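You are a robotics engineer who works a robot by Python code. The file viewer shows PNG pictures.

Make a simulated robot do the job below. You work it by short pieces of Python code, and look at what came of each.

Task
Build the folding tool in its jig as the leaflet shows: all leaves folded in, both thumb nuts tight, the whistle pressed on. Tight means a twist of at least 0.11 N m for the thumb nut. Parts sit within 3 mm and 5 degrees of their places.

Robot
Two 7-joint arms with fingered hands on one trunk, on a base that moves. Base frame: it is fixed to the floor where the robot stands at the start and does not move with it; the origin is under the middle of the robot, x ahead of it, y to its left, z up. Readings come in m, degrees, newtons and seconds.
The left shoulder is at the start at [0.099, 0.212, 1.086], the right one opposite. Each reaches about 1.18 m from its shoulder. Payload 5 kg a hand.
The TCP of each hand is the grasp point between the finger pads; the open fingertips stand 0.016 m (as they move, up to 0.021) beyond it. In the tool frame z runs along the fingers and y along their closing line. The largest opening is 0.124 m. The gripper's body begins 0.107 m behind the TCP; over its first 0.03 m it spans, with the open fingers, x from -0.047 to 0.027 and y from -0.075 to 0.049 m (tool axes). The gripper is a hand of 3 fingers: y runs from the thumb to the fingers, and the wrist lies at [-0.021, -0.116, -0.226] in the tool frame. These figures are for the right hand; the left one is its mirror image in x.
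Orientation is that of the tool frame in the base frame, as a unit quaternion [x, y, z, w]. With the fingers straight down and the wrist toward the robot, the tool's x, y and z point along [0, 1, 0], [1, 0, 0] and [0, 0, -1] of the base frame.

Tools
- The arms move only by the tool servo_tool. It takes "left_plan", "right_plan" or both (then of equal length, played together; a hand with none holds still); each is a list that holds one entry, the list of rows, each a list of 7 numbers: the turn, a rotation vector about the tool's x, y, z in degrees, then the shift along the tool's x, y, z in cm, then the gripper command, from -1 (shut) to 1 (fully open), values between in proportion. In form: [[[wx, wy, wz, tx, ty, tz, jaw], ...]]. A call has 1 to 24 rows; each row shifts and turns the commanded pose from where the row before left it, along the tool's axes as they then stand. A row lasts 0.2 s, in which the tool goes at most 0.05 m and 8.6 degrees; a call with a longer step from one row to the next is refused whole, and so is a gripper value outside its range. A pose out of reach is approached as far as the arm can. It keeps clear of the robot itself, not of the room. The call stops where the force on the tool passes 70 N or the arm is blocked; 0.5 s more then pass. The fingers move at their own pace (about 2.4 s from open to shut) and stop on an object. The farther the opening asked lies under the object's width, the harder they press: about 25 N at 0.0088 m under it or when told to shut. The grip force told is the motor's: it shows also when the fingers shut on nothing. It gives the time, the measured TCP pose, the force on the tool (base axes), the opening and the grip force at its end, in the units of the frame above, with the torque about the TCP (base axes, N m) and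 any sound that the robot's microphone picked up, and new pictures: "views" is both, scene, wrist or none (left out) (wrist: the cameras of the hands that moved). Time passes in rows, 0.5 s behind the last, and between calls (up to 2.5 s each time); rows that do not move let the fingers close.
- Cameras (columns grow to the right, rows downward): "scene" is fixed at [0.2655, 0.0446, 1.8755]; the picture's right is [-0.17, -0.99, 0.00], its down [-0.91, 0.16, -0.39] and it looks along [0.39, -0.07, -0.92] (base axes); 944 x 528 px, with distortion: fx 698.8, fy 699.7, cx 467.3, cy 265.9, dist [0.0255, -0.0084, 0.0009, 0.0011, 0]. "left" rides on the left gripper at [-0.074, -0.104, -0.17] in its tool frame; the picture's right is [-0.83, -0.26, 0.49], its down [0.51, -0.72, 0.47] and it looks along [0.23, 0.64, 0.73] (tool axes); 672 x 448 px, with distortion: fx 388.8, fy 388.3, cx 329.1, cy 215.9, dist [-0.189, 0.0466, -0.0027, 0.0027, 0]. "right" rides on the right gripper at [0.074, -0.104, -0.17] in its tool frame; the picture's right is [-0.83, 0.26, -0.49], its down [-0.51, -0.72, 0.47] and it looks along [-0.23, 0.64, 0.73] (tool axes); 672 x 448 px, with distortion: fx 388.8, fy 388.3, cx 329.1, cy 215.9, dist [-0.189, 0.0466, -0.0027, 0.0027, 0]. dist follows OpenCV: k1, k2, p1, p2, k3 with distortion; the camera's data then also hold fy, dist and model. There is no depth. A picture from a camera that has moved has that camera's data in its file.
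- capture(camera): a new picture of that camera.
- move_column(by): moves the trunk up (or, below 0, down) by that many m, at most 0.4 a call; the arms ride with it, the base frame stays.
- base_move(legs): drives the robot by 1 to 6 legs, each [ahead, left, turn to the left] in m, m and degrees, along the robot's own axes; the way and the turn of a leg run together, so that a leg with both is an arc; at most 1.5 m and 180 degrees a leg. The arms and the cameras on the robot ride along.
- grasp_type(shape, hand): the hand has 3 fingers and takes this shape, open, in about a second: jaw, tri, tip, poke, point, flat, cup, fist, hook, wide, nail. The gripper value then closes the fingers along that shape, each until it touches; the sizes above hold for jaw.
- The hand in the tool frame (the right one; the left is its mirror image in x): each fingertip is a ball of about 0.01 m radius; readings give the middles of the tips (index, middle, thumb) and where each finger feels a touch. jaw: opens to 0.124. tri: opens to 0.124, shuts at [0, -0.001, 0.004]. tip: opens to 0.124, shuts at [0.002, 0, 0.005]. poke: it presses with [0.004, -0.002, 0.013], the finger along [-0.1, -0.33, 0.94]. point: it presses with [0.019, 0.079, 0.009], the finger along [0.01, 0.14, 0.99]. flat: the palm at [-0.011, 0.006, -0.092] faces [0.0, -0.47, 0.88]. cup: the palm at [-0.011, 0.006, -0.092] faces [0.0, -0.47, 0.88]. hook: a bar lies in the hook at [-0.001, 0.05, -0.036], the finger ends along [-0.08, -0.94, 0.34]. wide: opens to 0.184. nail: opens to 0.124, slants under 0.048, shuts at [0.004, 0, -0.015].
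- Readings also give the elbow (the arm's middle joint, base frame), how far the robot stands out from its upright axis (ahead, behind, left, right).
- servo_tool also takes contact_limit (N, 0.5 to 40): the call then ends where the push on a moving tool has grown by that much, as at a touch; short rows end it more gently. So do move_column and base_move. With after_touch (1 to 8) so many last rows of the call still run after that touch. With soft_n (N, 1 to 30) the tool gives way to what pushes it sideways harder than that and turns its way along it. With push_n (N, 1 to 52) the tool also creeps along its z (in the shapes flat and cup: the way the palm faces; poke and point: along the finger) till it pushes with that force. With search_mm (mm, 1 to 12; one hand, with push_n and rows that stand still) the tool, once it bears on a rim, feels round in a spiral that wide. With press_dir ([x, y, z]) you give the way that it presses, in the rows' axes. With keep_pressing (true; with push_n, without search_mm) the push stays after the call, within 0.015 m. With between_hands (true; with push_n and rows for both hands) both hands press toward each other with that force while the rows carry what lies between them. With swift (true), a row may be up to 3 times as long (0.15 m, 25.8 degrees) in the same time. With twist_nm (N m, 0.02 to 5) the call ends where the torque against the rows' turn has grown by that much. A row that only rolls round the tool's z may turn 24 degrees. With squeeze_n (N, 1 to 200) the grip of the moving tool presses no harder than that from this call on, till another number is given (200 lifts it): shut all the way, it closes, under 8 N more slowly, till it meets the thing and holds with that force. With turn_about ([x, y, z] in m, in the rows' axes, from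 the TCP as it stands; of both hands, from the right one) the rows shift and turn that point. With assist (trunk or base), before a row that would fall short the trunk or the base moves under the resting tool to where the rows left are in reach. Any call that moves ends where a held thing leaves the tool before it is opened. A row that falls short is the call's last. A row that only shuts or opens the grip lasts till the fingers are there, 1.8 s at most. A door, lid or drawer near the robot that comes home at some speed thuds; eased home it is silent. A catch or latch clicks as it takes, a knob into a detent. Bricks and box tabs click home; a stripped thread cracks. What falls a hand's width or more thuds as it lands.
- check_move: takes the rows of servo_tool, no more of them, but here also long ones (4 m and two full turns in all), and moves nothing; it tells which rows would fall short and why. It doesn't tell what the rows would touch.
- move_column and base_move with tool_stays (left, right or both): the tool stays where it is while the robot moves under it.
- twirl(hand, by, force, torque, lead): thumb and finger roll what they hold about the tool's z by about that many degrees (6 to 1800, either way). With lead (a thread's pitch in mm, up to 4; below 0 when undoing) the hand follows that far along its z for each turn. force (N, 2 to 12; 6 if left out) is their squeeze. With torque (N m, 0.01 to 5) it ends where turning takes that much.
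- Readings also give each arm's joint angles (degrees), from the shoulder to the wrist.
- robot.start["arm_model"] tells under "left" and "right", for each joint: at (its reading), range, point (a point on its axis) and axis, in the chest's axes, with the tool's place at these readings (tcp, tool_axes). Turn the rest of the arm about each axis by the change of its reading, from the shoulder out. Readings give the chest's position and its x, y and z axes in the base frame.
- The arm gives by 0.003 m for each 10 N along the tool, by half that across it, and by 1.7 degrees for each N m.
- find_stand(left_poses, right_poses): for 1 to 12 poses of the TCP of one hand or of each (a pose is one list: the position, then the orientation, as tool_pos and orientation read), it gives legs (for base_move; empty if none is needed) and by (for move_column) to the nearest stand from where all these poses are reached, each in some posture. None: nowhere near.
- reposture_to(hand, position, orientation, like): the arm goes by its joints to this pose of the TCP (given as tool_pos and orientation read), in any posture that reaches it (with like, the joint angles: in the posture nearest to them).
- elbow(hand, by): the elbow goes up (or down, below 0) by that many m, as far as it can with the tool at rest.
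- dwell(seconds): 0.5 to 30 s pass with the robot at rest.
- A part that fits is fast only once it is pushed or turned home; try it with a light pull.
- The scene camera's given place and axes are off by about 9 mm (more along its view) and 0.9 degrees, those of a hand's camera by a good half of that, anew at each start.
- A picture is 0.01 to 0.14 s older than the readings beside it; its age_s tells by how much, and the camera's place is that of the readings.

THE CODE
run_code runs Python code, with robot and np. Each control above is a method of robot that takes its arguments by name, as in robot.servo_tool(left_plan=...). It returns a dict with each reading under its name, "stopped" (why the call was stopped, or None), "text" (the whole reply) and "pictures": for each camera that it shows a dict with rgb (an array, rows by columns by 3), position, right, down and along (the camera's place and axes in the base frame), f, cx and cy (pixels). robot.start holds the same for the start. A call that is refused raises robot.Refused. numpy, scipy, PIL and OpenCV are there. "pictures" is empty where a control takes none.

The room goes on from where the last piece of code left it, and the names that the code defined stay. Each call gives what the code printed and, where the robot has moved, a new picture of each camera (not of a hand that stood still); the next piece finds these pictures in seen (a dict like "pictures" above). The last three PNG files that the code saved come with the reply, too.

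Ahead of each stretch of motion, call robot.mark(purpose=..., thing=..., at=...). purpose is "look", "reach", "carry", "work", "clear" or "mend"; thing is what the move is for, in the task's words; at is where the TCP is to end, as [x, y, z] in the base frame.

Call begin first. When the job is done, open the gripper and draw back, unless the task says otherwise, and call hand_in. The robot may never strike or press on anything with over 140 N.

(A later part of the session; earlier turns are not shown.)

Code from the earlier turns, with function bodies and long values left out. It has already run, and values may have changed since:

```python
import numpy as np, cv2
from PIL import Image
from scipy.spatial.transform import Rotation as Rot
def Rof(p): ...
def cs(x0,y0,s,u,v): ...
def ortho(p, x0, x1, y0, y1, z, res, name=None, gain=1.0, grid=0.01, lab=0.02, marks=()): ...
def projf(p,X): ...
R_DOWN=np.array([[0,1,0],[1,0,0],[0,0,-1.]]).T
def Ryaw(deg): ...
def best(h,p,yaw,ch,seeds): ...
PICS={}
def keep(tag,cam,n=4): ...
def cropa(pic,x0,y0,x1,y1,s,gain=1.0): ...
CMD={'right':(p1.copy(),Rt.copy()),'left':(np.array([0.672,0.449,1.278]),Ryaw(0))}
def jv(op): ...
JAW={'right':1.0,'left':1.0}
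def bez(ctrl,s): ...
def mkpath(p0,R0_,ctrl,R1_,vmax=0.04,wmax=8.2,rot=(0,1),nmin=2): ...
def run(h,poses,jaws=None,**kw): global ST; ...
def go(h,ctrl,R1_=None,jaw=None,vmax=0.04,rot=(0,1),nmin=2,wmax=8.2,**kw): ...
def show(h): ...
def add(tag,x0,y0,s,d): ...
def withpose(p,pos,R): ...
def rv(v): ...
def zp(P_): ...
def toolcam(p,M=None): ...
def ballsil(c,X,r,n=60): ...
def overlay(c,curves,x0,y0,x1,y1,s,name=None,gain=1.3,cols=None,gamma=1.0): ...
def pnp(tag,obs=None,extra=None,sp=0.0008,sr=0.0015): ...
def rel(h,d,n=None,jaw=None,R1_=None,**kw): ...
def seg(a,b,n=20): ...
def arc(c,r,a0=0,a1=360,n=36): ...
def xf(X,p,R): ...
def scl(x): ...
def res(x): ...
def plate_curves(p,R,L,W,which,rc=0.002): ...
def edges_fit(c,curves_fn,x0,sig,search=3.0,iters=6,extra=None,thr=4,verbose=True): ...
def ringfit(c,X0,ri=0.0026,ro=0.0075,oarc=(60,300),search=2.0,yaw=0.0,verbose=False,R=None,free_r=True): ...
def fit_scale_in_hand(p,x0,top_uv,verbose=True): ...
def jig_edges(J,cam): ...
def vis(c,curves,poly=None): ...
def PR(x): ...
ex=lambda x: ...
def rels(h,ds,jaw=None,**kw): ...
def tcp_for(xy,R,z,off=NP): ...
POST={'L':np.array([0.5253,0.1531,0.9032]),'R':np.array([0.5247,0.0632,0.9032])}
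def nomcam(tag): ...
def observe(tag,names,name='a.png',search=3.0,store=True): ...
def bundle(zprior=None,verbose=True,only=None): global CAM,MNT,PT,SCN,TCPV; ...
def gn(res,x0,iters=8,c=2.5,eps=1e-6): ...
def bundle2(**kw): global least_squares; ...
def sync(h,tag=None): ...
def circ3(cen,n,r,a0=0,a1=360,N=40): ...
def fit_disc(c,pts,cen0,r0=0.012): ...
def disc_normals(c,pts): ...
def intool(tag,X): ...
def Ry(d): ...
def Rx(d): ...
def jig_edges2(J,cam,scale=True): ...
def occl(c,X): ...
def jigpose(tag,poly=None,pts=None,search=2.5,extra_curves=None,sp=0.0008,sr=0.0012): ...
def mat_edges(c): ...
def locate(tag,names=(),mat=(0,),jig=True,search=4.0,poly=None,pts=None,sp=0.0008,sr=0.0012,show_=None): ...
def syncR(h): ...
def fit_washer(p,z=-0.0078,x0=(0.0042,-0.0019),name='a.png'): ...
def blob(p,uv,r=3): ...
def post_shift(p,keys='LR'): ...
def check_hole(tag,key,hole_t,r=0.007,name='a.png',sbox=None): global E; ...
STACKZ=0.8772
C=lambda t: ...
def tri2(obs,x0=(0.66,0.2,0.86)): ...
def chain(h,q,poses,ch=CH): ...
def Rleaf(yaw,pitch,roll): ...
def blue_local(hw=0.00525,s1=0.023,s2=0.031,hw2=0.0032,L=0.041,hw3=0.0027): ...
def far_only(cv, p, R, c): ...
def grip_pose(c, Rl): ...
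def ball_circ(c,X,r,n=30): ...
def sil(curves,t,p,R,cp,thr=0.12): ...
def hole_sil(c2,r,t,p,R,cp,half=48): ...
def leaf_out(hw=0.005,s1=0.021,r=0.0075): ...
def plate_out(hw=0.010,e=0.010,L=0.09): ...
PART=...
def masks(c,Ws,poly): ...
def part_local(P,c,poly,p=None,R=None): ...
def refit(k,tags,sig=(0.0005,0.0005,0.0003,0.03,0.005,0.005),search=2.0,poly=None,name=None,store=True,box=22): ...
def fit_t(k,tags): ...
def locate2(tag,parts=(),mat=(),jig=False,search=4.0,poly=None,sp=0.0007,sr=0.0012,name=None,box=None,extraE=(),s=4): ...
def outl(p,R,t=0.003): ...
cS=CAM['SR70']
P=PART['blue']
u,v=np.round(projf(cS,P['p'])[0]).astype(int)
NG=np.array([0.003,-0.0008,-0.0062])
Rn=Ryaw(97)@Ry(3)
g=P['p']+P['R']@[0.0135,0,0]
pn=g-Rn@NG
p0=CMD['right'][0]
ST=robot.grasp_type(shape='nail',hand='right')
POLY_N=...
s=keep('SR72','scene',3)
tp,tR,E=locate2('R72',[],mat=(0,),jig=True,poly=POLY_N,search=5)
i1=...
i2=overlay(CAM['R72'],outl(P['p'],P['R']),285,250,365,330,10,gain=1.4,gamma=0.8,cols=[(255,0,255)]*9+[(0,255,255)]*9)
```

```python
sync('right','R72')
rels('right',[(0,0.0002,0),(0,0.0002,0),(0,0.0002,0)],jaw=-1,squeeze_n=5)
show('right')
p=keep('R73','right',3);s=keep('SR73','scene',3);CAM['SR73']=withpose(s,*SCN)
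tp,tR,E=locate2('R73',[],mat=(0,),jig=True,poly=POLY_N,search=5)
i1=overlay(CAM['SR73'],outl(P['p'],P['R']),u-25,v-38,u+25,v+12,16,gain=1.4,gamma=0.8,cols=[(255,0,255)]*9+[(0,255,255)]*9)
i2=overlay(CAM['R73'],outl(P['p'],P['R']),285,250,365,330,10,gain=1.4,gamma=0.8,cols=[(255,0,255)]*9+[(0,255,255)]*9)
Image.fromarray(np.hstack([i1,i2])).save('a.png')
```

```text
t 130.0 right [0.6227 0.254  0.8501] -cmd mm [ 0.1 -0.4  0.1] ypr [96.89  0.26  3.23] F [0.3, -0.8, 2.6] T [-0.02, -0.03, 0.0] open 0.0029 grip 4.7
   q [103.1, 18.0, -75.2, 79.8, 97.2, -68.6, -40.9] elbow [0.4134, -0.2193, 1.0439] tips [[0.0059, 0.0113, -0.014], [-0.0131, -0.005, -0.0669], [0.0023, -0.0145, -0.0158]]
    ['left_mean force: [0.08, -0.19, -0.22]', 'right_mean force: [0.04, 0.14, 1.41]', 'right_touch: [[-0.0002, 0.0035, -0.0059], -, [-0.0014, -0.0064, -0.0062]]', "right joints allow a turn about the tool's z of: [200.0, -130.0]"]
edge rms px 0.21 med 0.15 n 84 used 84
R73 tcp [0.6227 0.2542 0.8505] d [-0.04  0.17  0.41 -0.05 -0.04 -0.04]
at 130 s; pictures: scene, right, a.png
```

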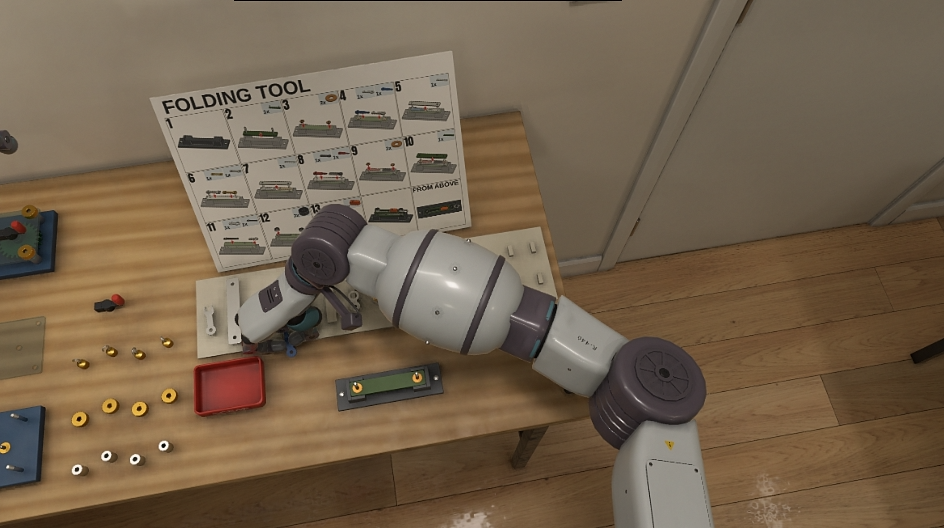

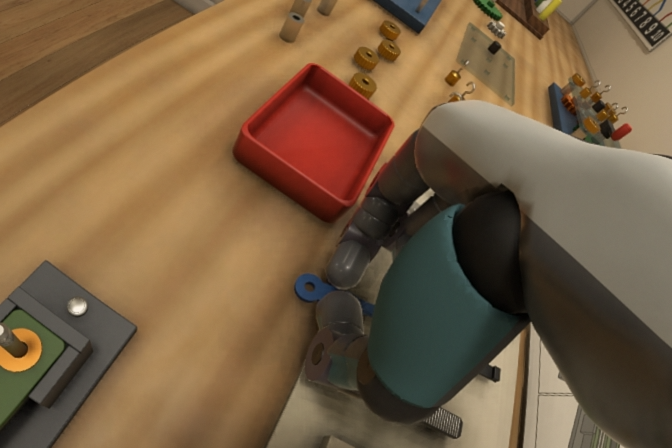

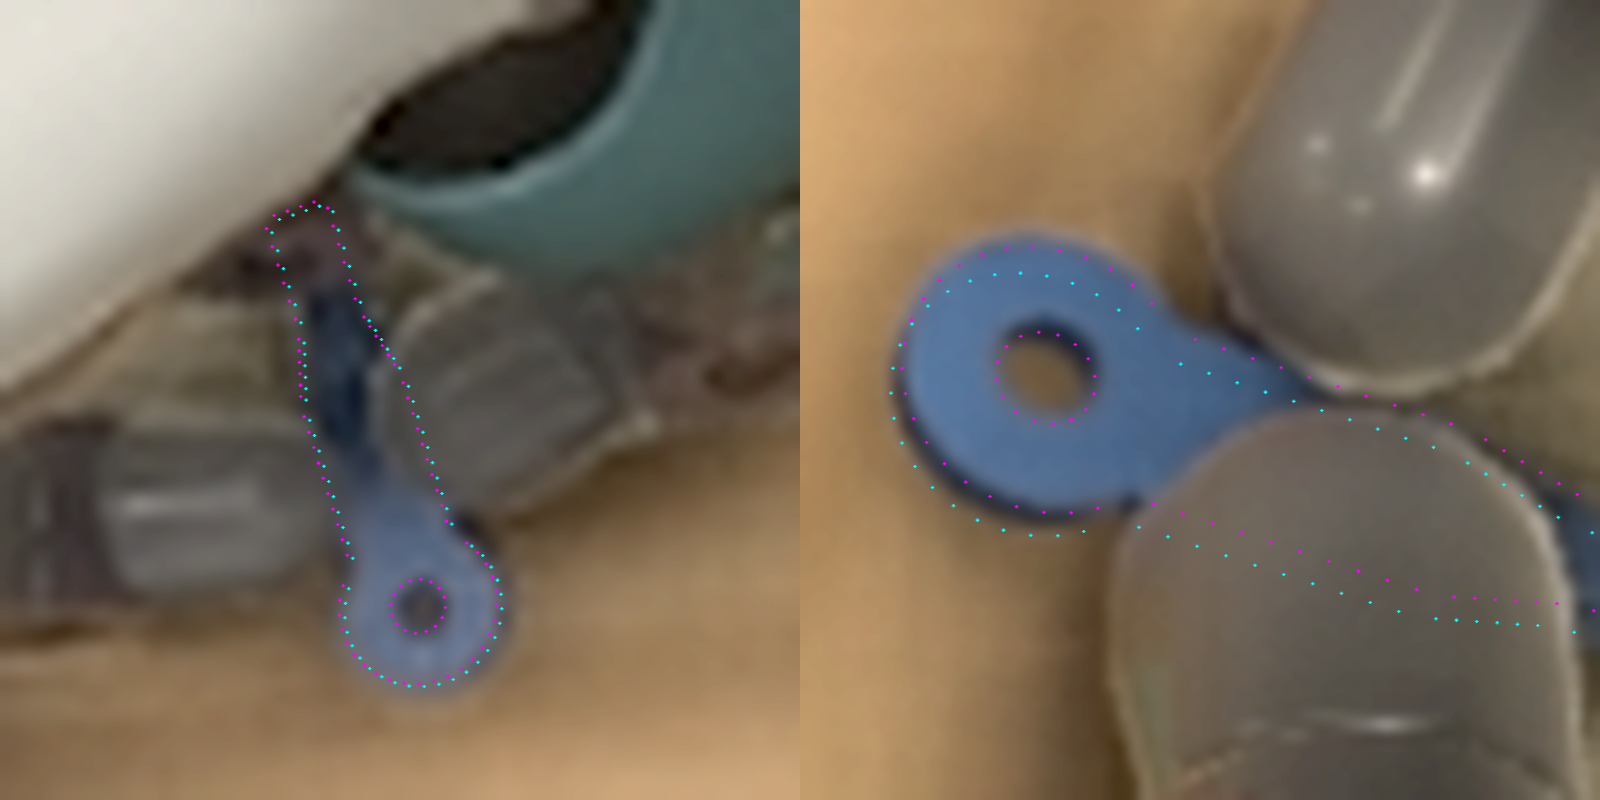

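```python
robot.mark(purpose='carry',thing='blue driver leaf',at=[0.5255,0.139,0.878])
rels('right',[(0,0,z/1000) for z in (1,3,6,9.5,12)])
show('right')
p=keep('R74','right',3);s=keep('SR74','scene',3);CAM['SR74']=withpose(s,*SCN)
tp,tR,E=locate2('R74',[],mat=(0,),jig=True,poly=POLY_N,search=5)
P['p']=P['p']+tp-TCPV['R73'][0]
i1=overlay(CAM['SR74'],outl(P['p'],P['R']),u-25,v-38,u+25,v+12,16,gain=1.4,gamma=0.8,cols=[(255,0,255)]*9+[(0,255,255)]*9)
i2=overlay(CAM['R74'],outl(P['p'],P['R']),285,250,365,330,10,gain=1.4,gamma=0.8,cols=[(255,0,255)]*9+[(0,255,255)]*9)
Image.fromarray(np.hstack([i1,i2])).save('a.png')
```

```text
t 131.4 right [0.6218 0.2539 0.8602] -cmd mm [-0.8 -0.5 -1.8] ypr [96.89  0.26  3.23] F [1.0, -0.6, 0.1] T [-0.03, -0.04, -0.03] open 0.0029 grip 5.1
   q [103.6, 18.2, -74.7, 80.3, 97.4, -69.2, -40.3] elbow [0.4111, -0.2144, 1.0502] tips [[0.0059, 0.0113, -0.014], [-0.013, -0.0044, -0.0685], [0.0023, -0.0145, -0.0158]]
    ['right_touch: [[-0.0002, 0.0038, -0.0053], -, [-0.0013, -0.0062, -0.0064]]', "right joints allow a turn about the tool's z of: [200.0, -130.0]"]
edge rms px 0.17 med 0.14 n 87 used 82
R74 tcp [0.6217 0.254  0.8612] d [-0.07  0.05  0.99 -0.05 -0.04 -0.03]
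at 131 s; pictures: scene, right, a.png
```

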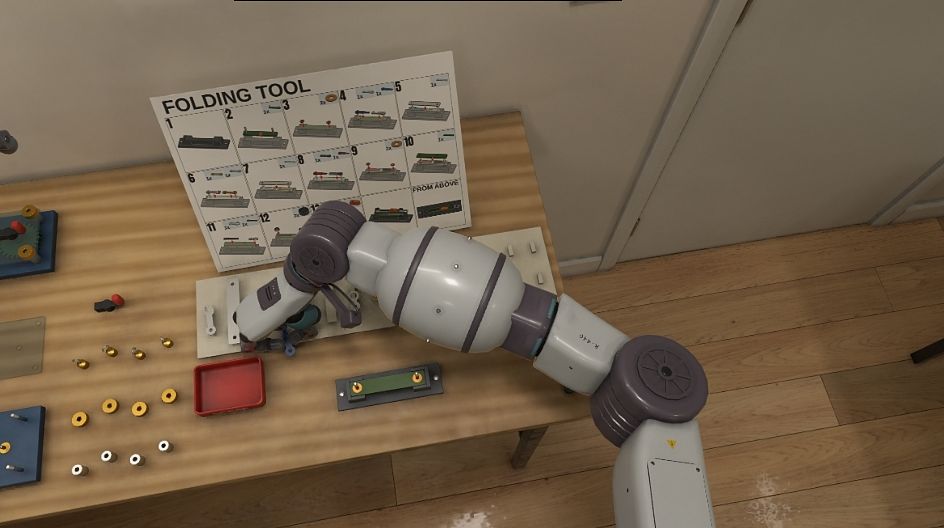

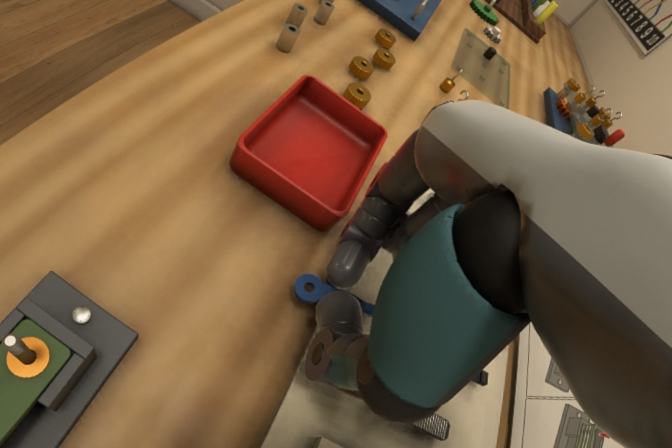

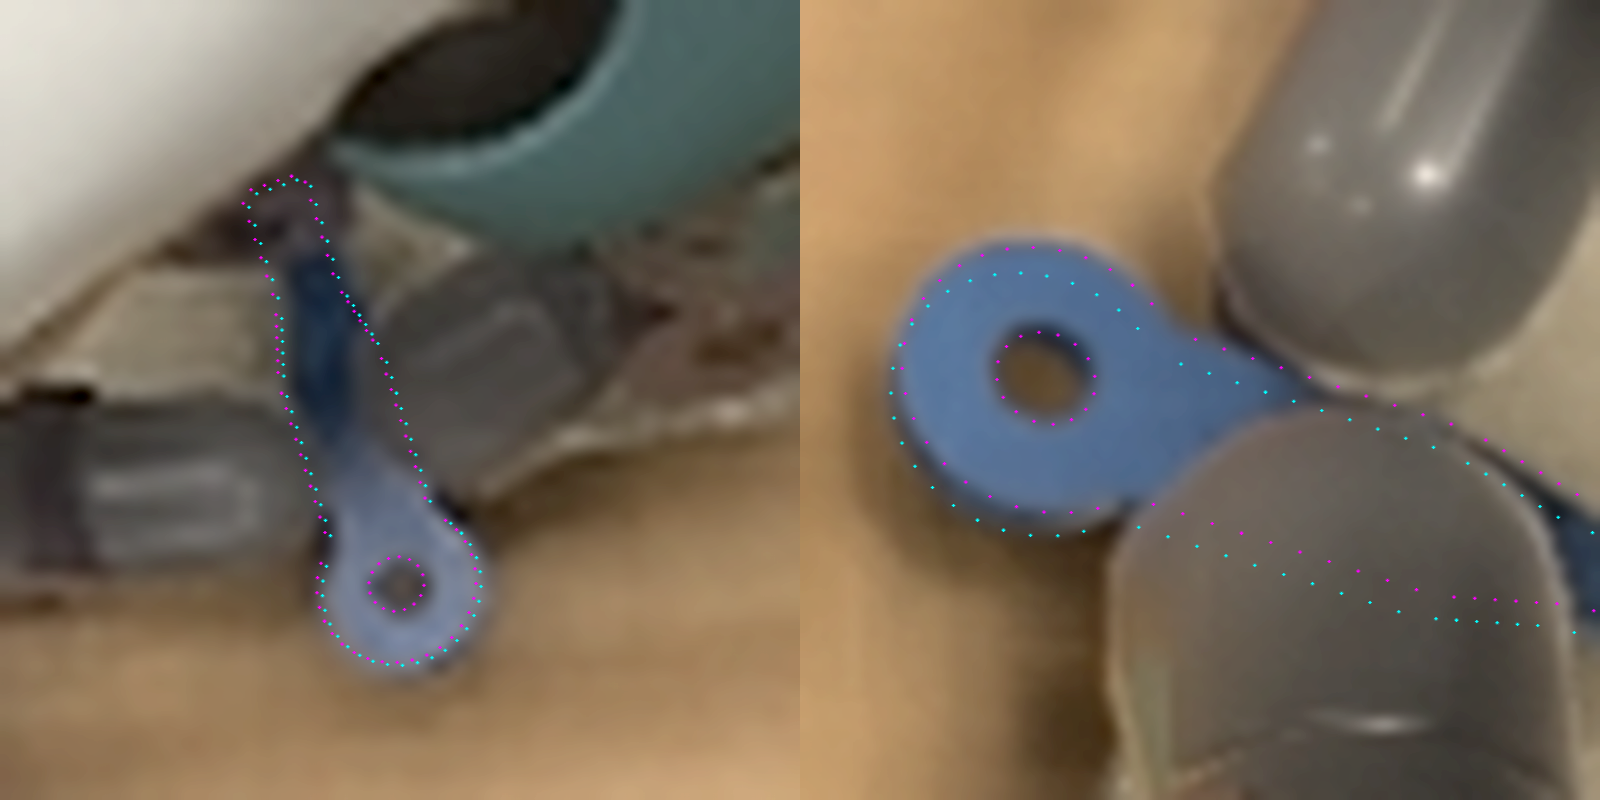

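```python
import re,ast
def touches(st=None,h='right'):
    st=st or ST
    l=[l for l in st['text'].split('\n') if l.startswith(h+'_touch')]
    if not l: return [None]*3
    return [None if t is None else np.array(t) for t in ast.literal_eval(re.sub(r'-(?=\s*[,\]])','None',l[0].split(':',1)[1].strip()))]
def fit_inhand(k,tags,poly,name='a.png',sig=(0.001,0.001,0.001,0.05,0.04,0.04),touch=None,tz=-0.0015,stag=None,search=3,box=(280,245,370,335),s=10,pin=None):
    P=PART[k];pt,Rt=P['tp'],P['tR'];cams=[toolcam(PICS[t]) for t in tags]
    if stag:
        tp,tR=TCPV[stag[1:]];c=CAM[stag];cams.append(withpose(c,tR.T@(c['position']-tp),tR.T@Rof(c)))
    for it in range(2):
        Ls=[part_local(P,c,poly if c['cam']!='scene' else [],pt,Rt) for c in cams]
        if stag: Ls[-1]=[X for X in (X[X[:,0]<0.003] for X in Ls[-1]) if len(X)>2]
        pose=lambda x:(pt+x[:3],Rt@Rleaf(*x[3:6]))
        def f(x):
            p,R=pose(x);return [[xf(X,p,R) for X in L] for L in Ls]
        def ex(x):
            p,R=pose(x)
            if touch is None: return []
            a,b=[R.T@(t-p) for t in touch]
            return [(a[1]+b[1])/2/0.0005,(a[2]-tz)/0.001,(b[2]-tz)/0.001]
        x=edges_fit(cams,f,np.zeros(6),sig,search=search if it==0 else 1.5,extra=ex,verbose=it==1)
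        cv=f(x);pt,Rt=pose(x)
    P['tp'],P['tR']=pt,Rt
    print(k,'hole in tool',pt,'ypr',np.round(Rot.from_matrix(np.diag([-1.,1,-1])@Rt).as_euler('ZYX',degrees=True),2))
    if touch is not None: print('  touches in part',[np.round(Rt.T@(t-pt)*1000,1) for t in touch])
    ims=[overlay(cams[0],cv[0],*box,s,gain=1.4,gamma=0.8,cols=[(255,0,255)]*40)]
    if stag:
        u,v=np.round(projf(cams[-1],pt)[0]).astype(int);H=ims[0].shape[0];im=overlay(cams[-1],cv[-1],u-25,v-25,u+25,v+25,H//50,gain=1.4,gamma=0.8,cols=[(255,0,255)]*40)
        ims.append(cv2.resize(im,(H,H)))
    if name: Image.fromarray(np.hstack(ims)).save(name)
def to_hand(k,tag):
    tp,tR=TCPV[tag];P=PART[k];P['tp'],P['tR']=tR.T@(P['p']-tp),tR.T@P['R']
def hand_for(k,p,R):
    P=PART[k];Rh=R@P['tR'].T;return np.array(p)-Rh@P['tp'],Rh
POLY_NC=[[(324,270),(330,250),(345,220),(385,160),(420,120),(430,95),(672,95),(672,448),(440,448),(395,420),(355,408),(300,388),(300,355),(314,335),(314,305),(322,294),(334,289),(326,282)]]
to_hand('blue','R74');print(P['tp'])
T=touches();Tm=[(T[0]+[-0.0002,0.0035,-0.0059])/2,(T[2]+[-0.0014,-0.0064,-0.0062])/2]
fit_inhand('blue',['R74'],POLY_NC,touch=Tm,stag='SR74')
ph,Rh=hand_for('blue',POST['L']+[0,0,0.007],Rleaf(-np.pi/2,0,0));print(ph,Rot.from_matrix(Rh@R_DOWN.T).as_euler('ZYX',degrees=True))
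chain('right',np.array(ST['right_joint angles']),[((0.58,0.2,0.91),Ryaw(50)),(ph,Rh)])
```

```text
[ 0.0168 -0.001  -0.0024]
edge rms px 0.19 med 0.13 n 88 used 72
blue hole in tool [ 0.0174 -0.0014 -0.0034] ypr [ -0.01 -14.11   4.3 ]
  touches in part [array([17.6,  4.9, -2.5]), array([18.9, -5. , -1.3])]
[0.5267 0.1372 0.9016] [ 0.012   4.2974 14.1071]
[0.58 0.2  0.91] e 0.0000 m 34.9 [108.  32. -80. 109.  63. -63.  29.] elbow [ 0.381 -0.32   1.092]
[0.527 0.137 0.902] e 0.0000 m 19.5 [106.  39. -82. 124.  48. -80.  91.] elbow [ 0.348 -0.373  1.087]
at 131 s; pictures: a.png
```

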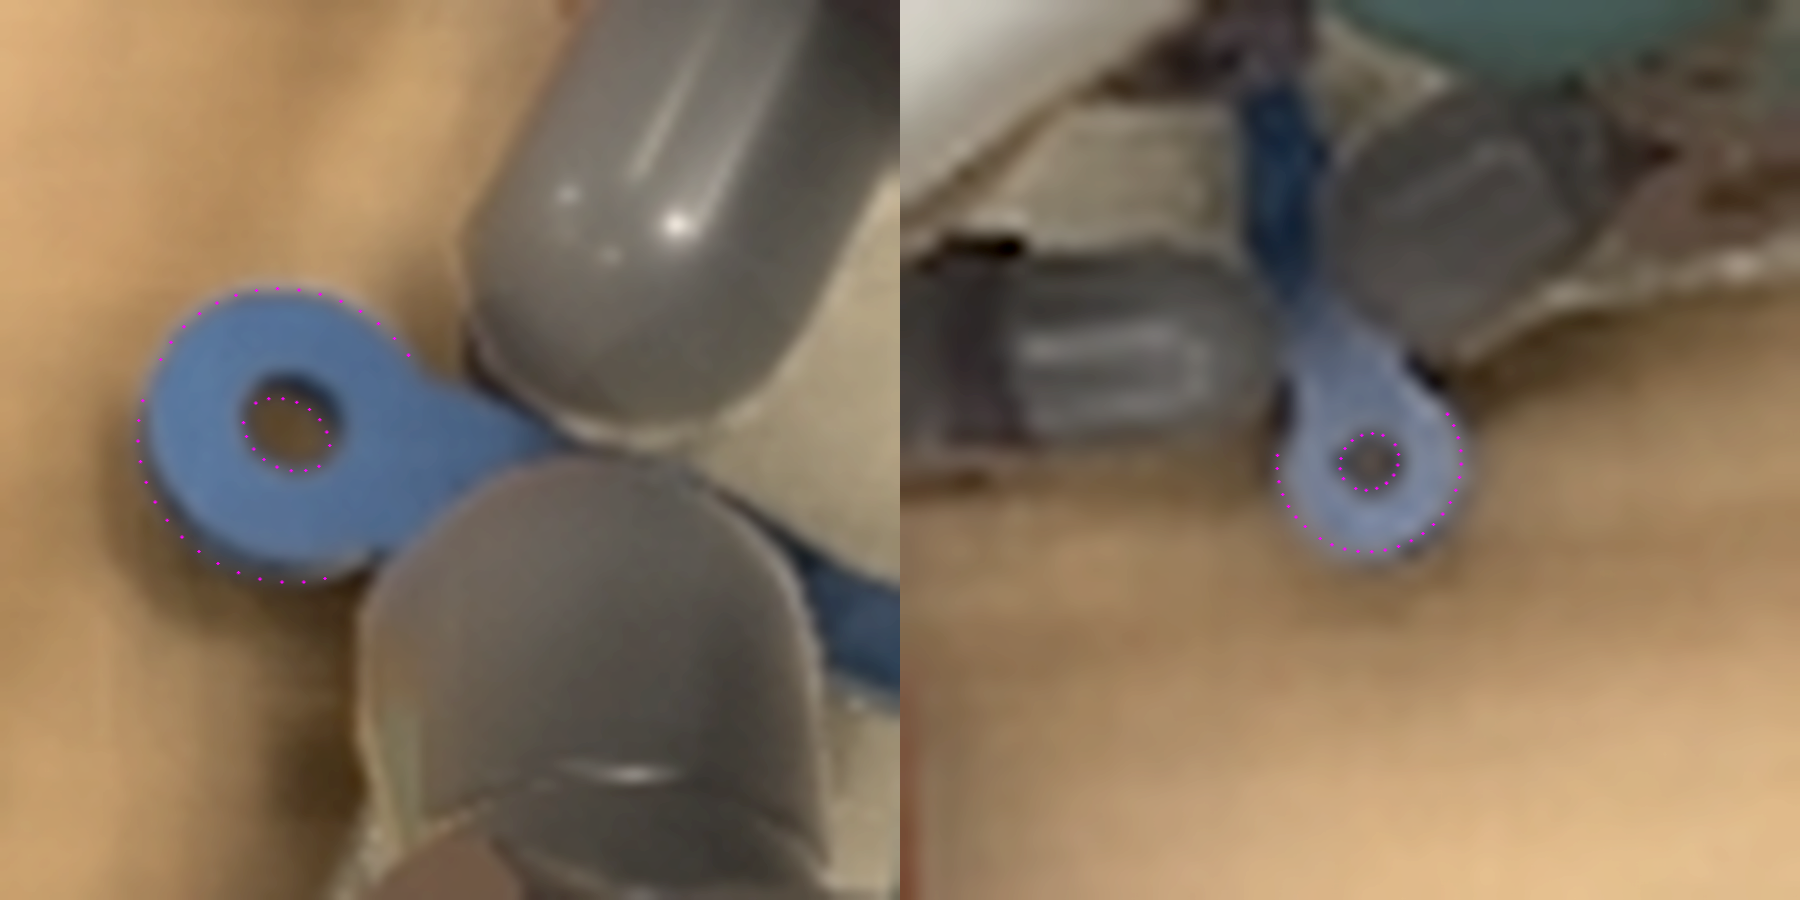

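```python
P['out']=leaf_out()+[seg([0.040,0.003,0],[0.0305,0.003,0],10),seg([0.029,0.0032,0],[0.023,0.0048,0],8),seg([0.031,-0.003,0],[0.040,-0.003,0],8)]
POLY_NC2=[[(324,270),(330,250),(345,220),(385,160),(420,120),(430,95),(672,95),(672,448),(440,448),(395,420),(355,408),(300,388),(300,355),(314,335),(314,305),(322,294),(334,289),(326,282)]]
POLY_NC3=[[(324,270),(330,250),(345,220),(385,160),(420,120),(430,95),(672,95),(672,448),(440,448),(395,420),(355,408),(300,388),(300,355),(314,335),(314,305),(322,294),(334,289),(326,282)]]
c=toolcam(PICS['R74'])
i1=overlay(c,outl(P['tp'],P['tR']),285,260,385,335,14,gain=1.6,gamma=0.7,cols=[(255,0,255)]*9+[(0,255,255)]*9)
Image.fromarray(i1).save('a.png')
```

```text
at 131 s; pictures: a.png
```

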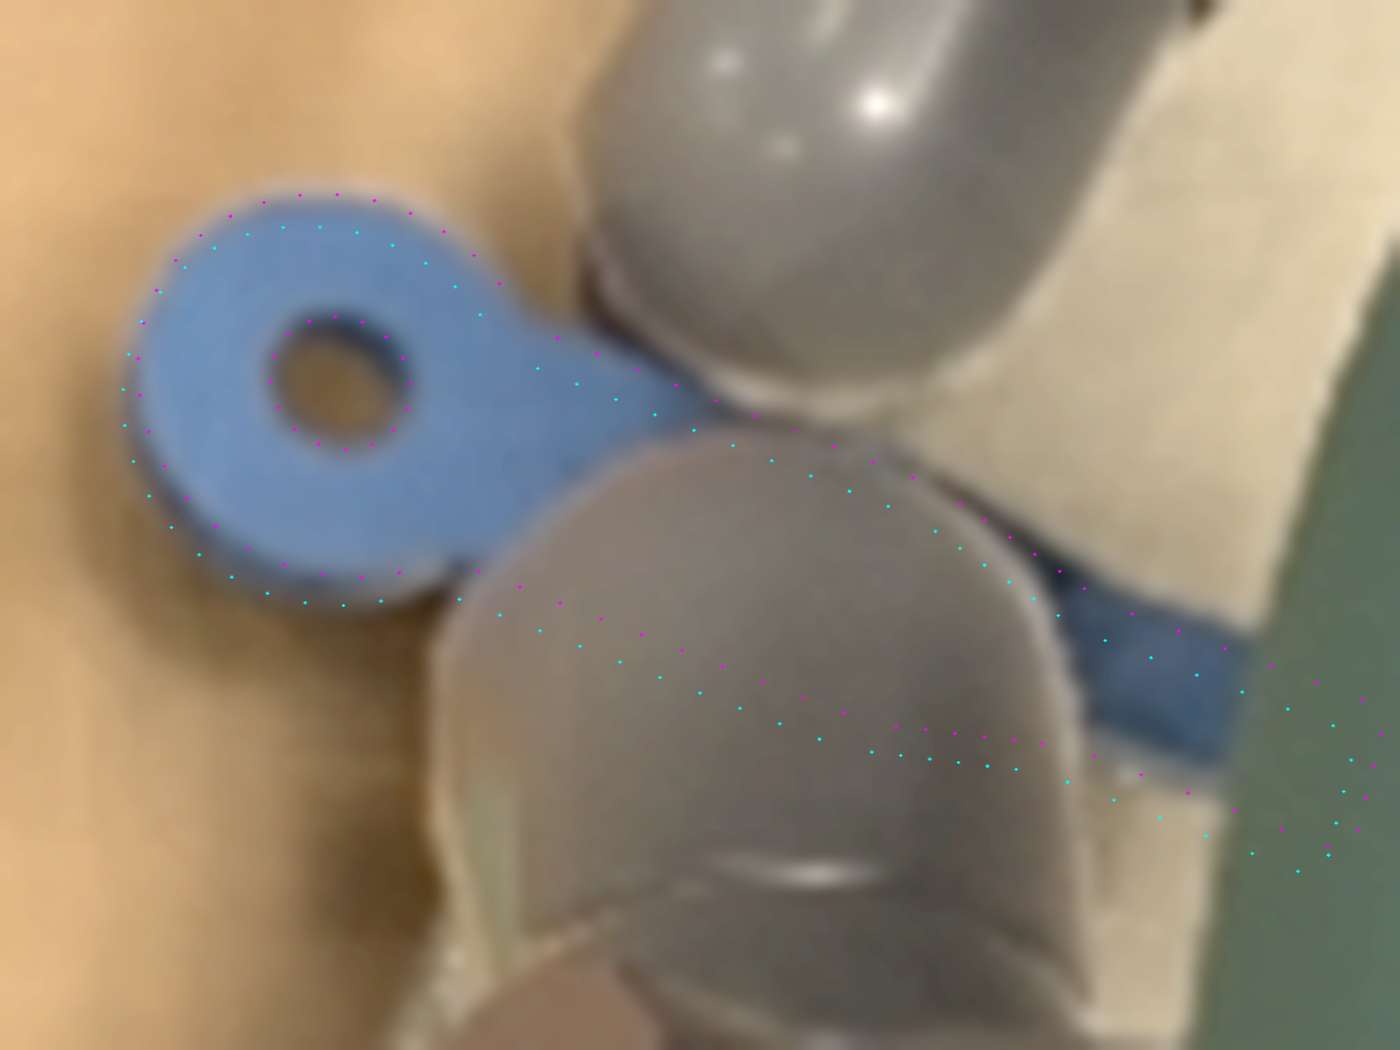

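```python
P['tR']=P['tR']@Rleaf(np.radians(1.8),0,np.radians(-2))
sync('right','R74');syncR('right')
ph,Rh=hand_for('blue',POST['L']+[0,0,0.0075],Rleaf(-np.pi/2,0,0))
p0=CMD['right'][0]
robot.mark(purpose='carry',thing='blue driver leaf',at=[float(v) for v in ph+[0,0,-0.029]])
go('right',[p0+[0,-0.002,0.05],[0.56,0.17,0.935],ph+[0,0,0.025],ph],Rh,vmax=0.02,rot=(0.08,0.9),wmax=8.0)
show('right')
p=keep('R75','right',3);s=keep('SR75','scene',3);CAM['SR75']=withpose(s,*SCN)
```

```text
t 135.2 right [0.5256 0.1365 0.9002] -cmd mm [-0.8 -0.7 -1.9] ypr [-1.57  1.83 14.1 ] F [0.3, -0.3, 0.3] T [0.01, 0.0, -0.01] open 0.0037 grip 4.8
   q [100.9, 38.0, -75.7, 126.2, 43.3, -85.4, 89.8] elbow [0.3416, -0.3673, 1.0464] tips [[0.0059, 0.0113, -0.014], [-0.0128, -0.0032, -0.069], [0.0038, -0.013, -0.0172]]
    ['right_touch: [[0.0003, 0.0048, -0.0062], -, [0.0, -0.0065, -0.0068]]', "right joints allow a turn about the tool's z of: [80.0, -250.0]"]
at 135 s; pictures: scene, right
```

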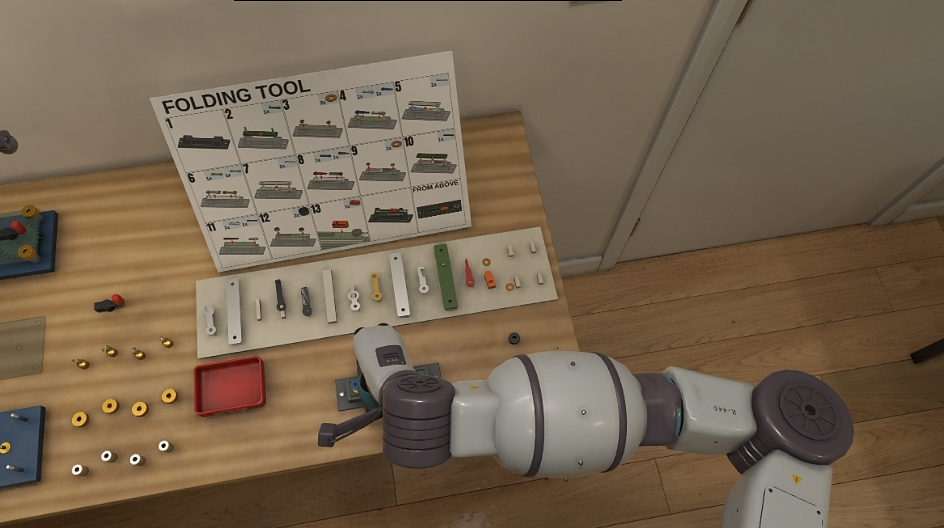

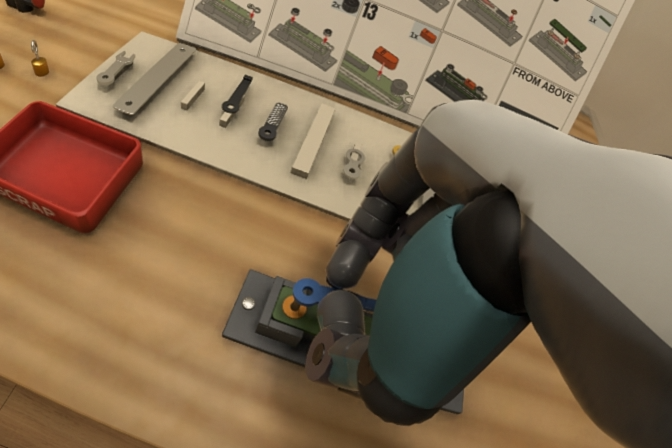

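```python
def cyl_curves(c,key,z0,z1,r=0.0021):
    X=POST[key];d=X-c['position'];n=np.array([-d[1],d[0],0]);n/=np.linalg.norm(n)
    return [seg(np.r_[X[:2],z0]+sg*r*n,np.r_[X[:2],z1]+sg*r*n,10) for sg in (1,-1)]
def hand_blob(tag,k,m=0.002):
    # image polygon of the held part, to mask the background edges
    P=PART[k];c=toolcam(PICS[tag]);X=np.vstack(P['out']);X=np.vstack([X,X-[0,0,P['t']]])
    h=cv2.convexHull(projf(c,xf(X,P['tp'],P['tR'])).astype(np.float32))[:,0];ce=h.mean(0)
    return [tuple(q+3*(q-ce)/np.linalg.norm(q-ce)) for q in h]
def check_place(tag,k,keys,poly=POLY_NC,name='a.png',mat=(0,),parts=(),refit_=True,box=(265,255,355,345),touch=None):
    P=PART[k]
    tp,tR,E=locate2(tag,parts,mat=mat,jig=True,poly=poly+[hand_blob(tag,k)],search=5)
    pw,Rw_=tp+tR@P['tp'],tR@P['tR'];out=[]
    for key,h in zip(keys,P['holes']):
        X=pw+Rw_@[h[0],h[1],-P['t']];d=POST[key]-X;out.append(d);print(key,'post - hole bottom mm',np.round(d*1000,2))
    print('part ypr',np.round(Rot.from_matrix(Rw_).as_euler('ZYX',degrees=True),2))
    c=CAM[tag];cS=CAM['S'+tag]
    cv=[xf(X,pw,Rw_) for X in part_local(P,c,poly,pw,Rw_)]
    ps=sum([cyl_curves(c,key,STACKZ,POST[key][2])+[arc(POST[key],0.0015,n=12)] for key in keys],[])
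    s=900//(box[3]-box[1])
    i1=overlay(c,E+cv+ps,*box,s,gain=1.4,gamma=0.75,cols=[(0,255,255)]*len(E)+[(255,0,255)]*len(cv)+[(0,255,0)]*len(ps))
    u,v=np.round(projf(cS,pw)[0]).astype(int)
    cv=[xf(X,pw,Rw_) for X in part_local(P,cS,[],pw,Rw_)];ps=[arc(POST[key],0.0015,n=12) for key in keys]
    i2=overlay(cS,cv+ps,u-22,v-22,u+23,v+23,20,gain=1.4,gamma=0.75,cols=[(255,0,255)]*len(cv)+[(0,255,0)]*len(ps))
    Image.fromarray(np.hstack([i1,cv2.resize(i2,(i1.shape[0],)*2)])).save(name)
    return out
check_place('R75','blue','L',parts=('file','clip'),box=(215,255,355,375))
```

```text
edge rms px 0.30 med 0.23 n 227 used 220
R75 tcp [0.5248 0.1359 0.9017] d [-0.8  -0.65  1.52  0.14  0.01 -0.03]
L post - hole bottom mm [ 1.74  1.34 -4.09]
part ypr [-89.81   0.06   0.46]
at 135 s; pictures: a.png
```

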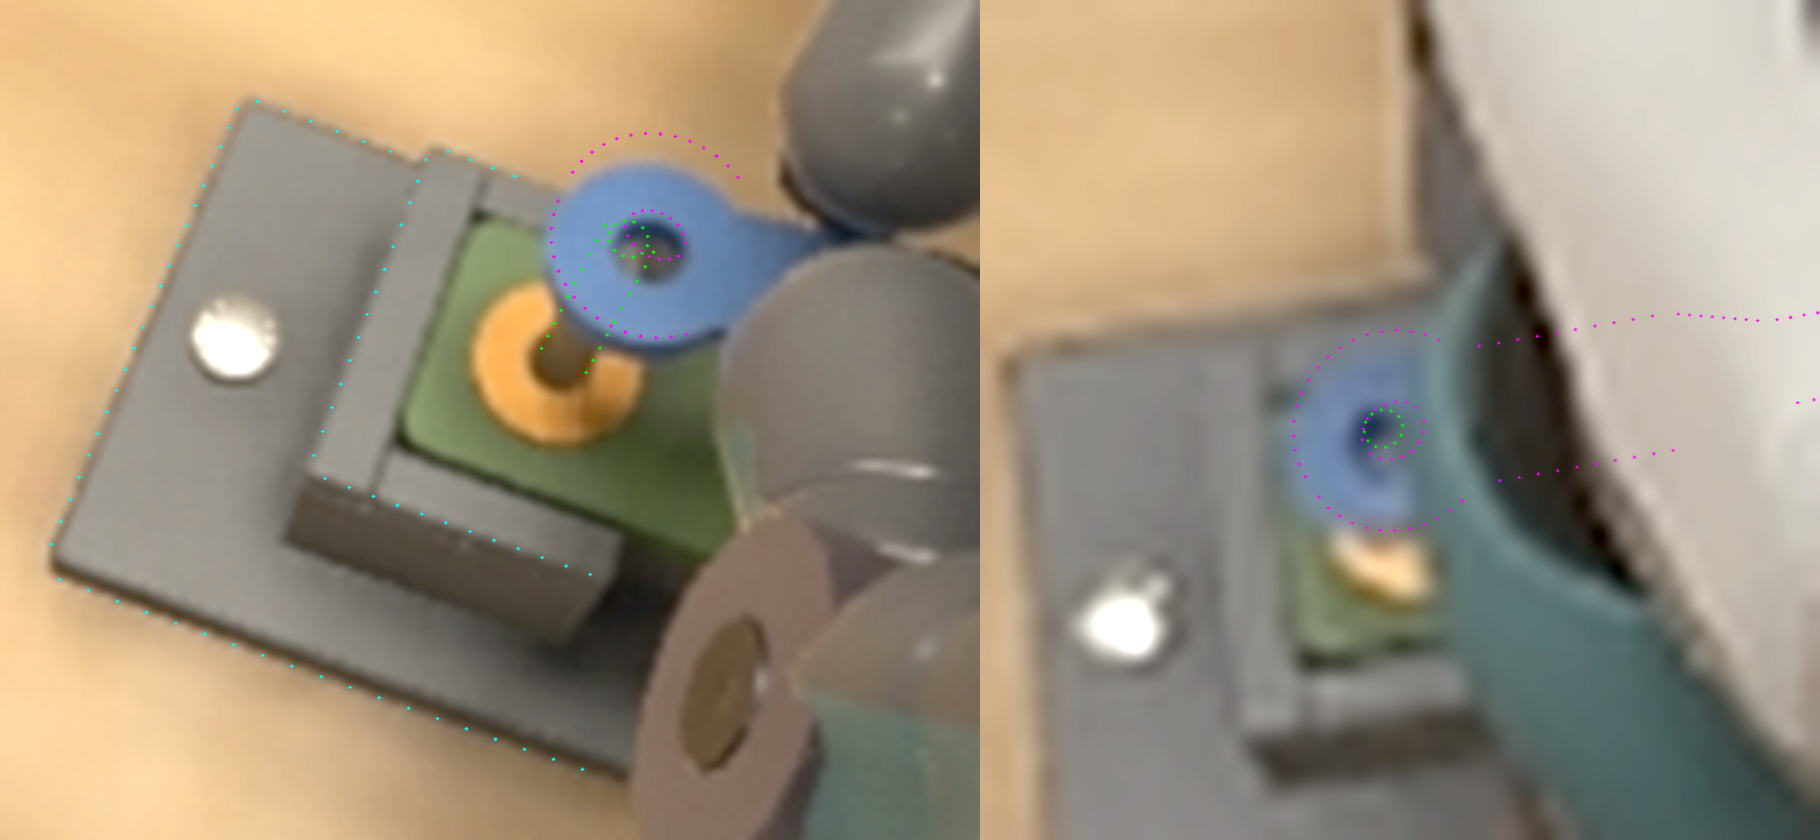

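```python
P['out']=leaf_out()+[seg([0.036,0.003,0],[0.0305,0.003,0],7),seg([0.029,0.0032,0],[0.025,0.0043,0],5)]
P['out'][2]=seg([0.011,0.005,0],[0.0065,0.005,0],6)
POLY_NC4=[[(324,270),(330,250),(345,220),(385,160),(420,120),(430,95),(672,95),(672,448),(440,448),(395,420),(355,408),(300,388),(300,355),(314,335),(314,305),(322,296),(334,290),(328,283)]]
old=(P['tp'].copy(),P['tR'].copy())
T=touches();Tm=[T[0],T[2]]
P['tp']=old[0]+[0.0003,-0.0013,0];P['tR']=old[1]@Rleaf(0.03,0,-0.2)
fit_inhand('blue',['R75'],POLY_NC4,touch=Tm,stag='SR75',sig=(0.001,0.001,0.001,0.06,0.06,0.2),search=2.5,name=None)
c=toolcam(PICS['R75'])
overlay(c,outl(P['tp'],P['tR']),280,260,385,335,14,'b.png',gain=1.6,gamma=0.7,cols=[(255,0,255)]*9+[(0,255,255)]*9)
check_place('R75','blue','L',parts=('file','clip'),box=(215,255,355,375))
```

```text
edge rms px 0.26 med 0.21 n 94 used 64
blue hole in tool [ 0.0174 -0.0025 -0.0034] ypr [  7.36 -17.23 -17.67]
  touches in part [array([17.9,  5.6, -0.9]), array([17. , -5.3, -3.5])]
edge rms px 0.30 med 0.23 n 227 used 220
R75 tcp [0.5248 0.1359 0.9017] d [-0.8  -0.65  1.52  0.14  0.01 -0.03]
L post - hole bottom mm [ 3.78  1.57 -4.29]
part ypr [-84.46  -2.87 -17.69]
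at 135 s; pictures: b.png, a.png
```

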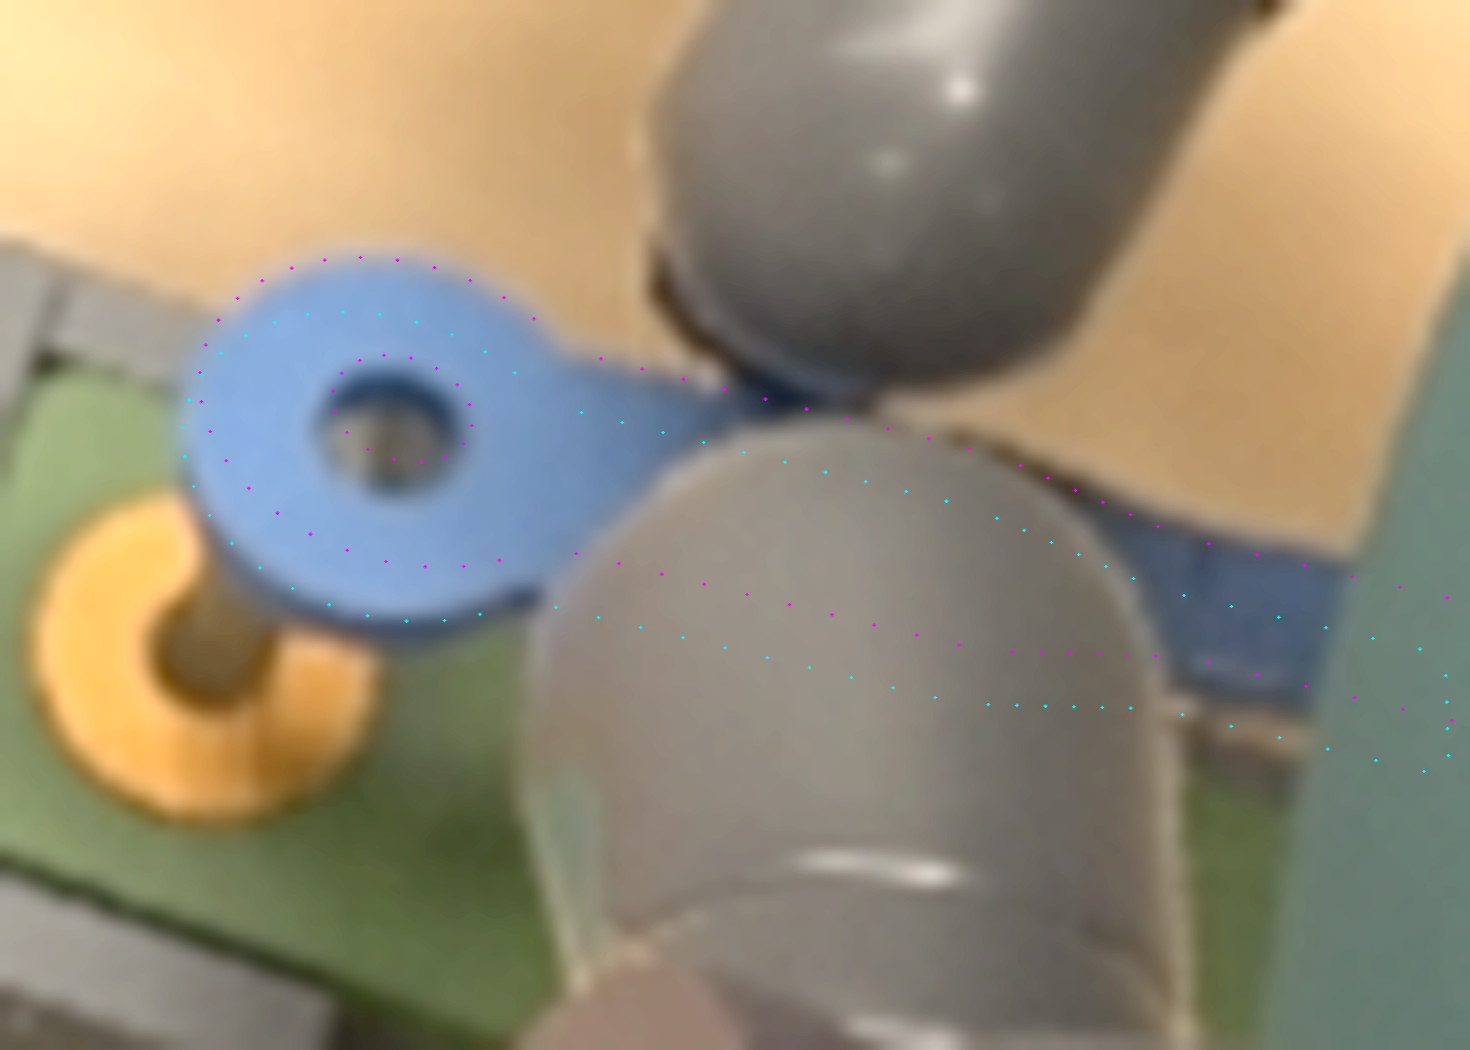

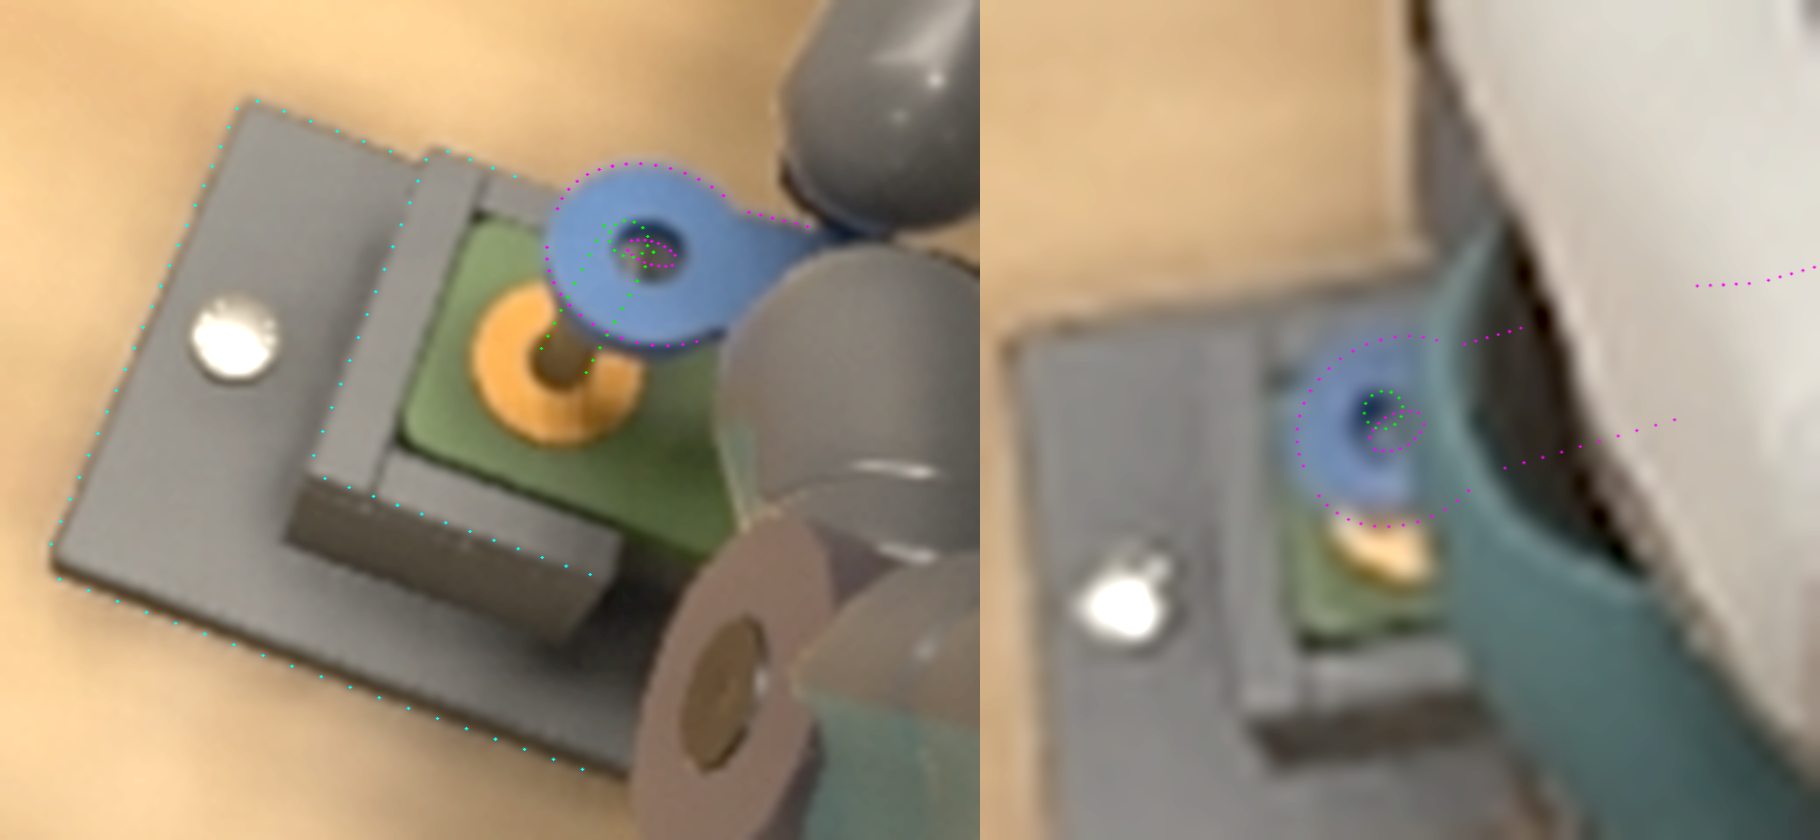

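```python
def fit_top(k,tag,L,x0=None,sig=(0.001,0.001,0.001,0.06,0.06,0.1),touch=None,tz=-0.0015,search=2.0,box=(280,260,385,335),name='b.png',extra=None,s=14):
    P=PART[k];c=toolcam(PICS[tag]);pt,Rt=P['tp'],P['tR']
    pose=lambda x:(pt+x[:3],Rt@Rleaf(*x[3:6]))
    f=lambda x:[xf(X,*pose(x)) for X in L]
    def ex(x):
        p,R=pose(x);r=[]
        if touch is not None:
            a,b=[R.T@(t-p) for t in touch];r+=[(a[1]+b[1])/2/0.0005,(a[2]-tz)/0.001,(b[2]-tz)/0.001]
        if extra: r+=list(extra(p,R))
        return r
    x=edges_fit(c,f,np.zeros(6),sig,search=search,extra=ex)
    P['tp'],P['tR']=pose(x)
    print(k,'hole in tool',P['tp'],'ypr',np.round(Rot.from_matrix(np.diag([-1.,1,-1])@P['tR']).as_euler('ZYX',degrees=True),2))
    if touch is not None: print('  touches in part',[np.round(P['tR'].T@(t-P['tp'])*1000,1) for t in touch])
    overlay(c,f(x),*box,s,name,gain=1.6,gamma=0.7,cols=[(255,0,255)]*40)
P['tp']=old[0]+[0.0002,-0.0016,0];P['tR']=old[1]@Rleaf(np.radians(5),0,np.radians(-5))
L=[arc([0,0,0],0.0075,52,305,44),arc([0,0,0],0.0026,n=20),seg([0.011,0.005,0],[0.0065,0.005,0],6),seg([0.029,0.0032,0],[0.025,0.0043,0],5),seg([0.034,0.003,-0.0008],[0.031,0.003,-0.0008],4),arc([0,0,-0.003],0.0075,255,290,6)]
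tpw,tRw=TCPV['R75'];cS=CAM['SR75']
uvS=cs(*(np.round(projf(cS,tpw+tRw@P['tp'])[0]).astype(int)-22),1,0,0)
fit_top('blue','R75',L,touch=Tm)
check_place('R75','blue','L',parts=('file','clip'),box=(215,255,355,375))
```

```text
edge rms px 0.18 med 0.13 n 85 used 79
blue hole in tool [ 0.0172 -0.0032 -0.0025] ypr [  9.08 -19.4   -5.29]
  touches in part [array([18.2,  5.4, -2. ]), array([17. , -5.8, -2. ])]
edge rms px 0.30 med 0.23 n 228 used 220
R75 tcp [0.5248 0.1359 0.9017] d [-0.81 -0.65  1.52  0.14  0.01 -0.03]
L post - hole bottom mm [ 3.8   1.53 -3.3 ]
part ypr [-82.83  -5.04  -4.88]
at 135 s; pictures: b.png, a.png
```

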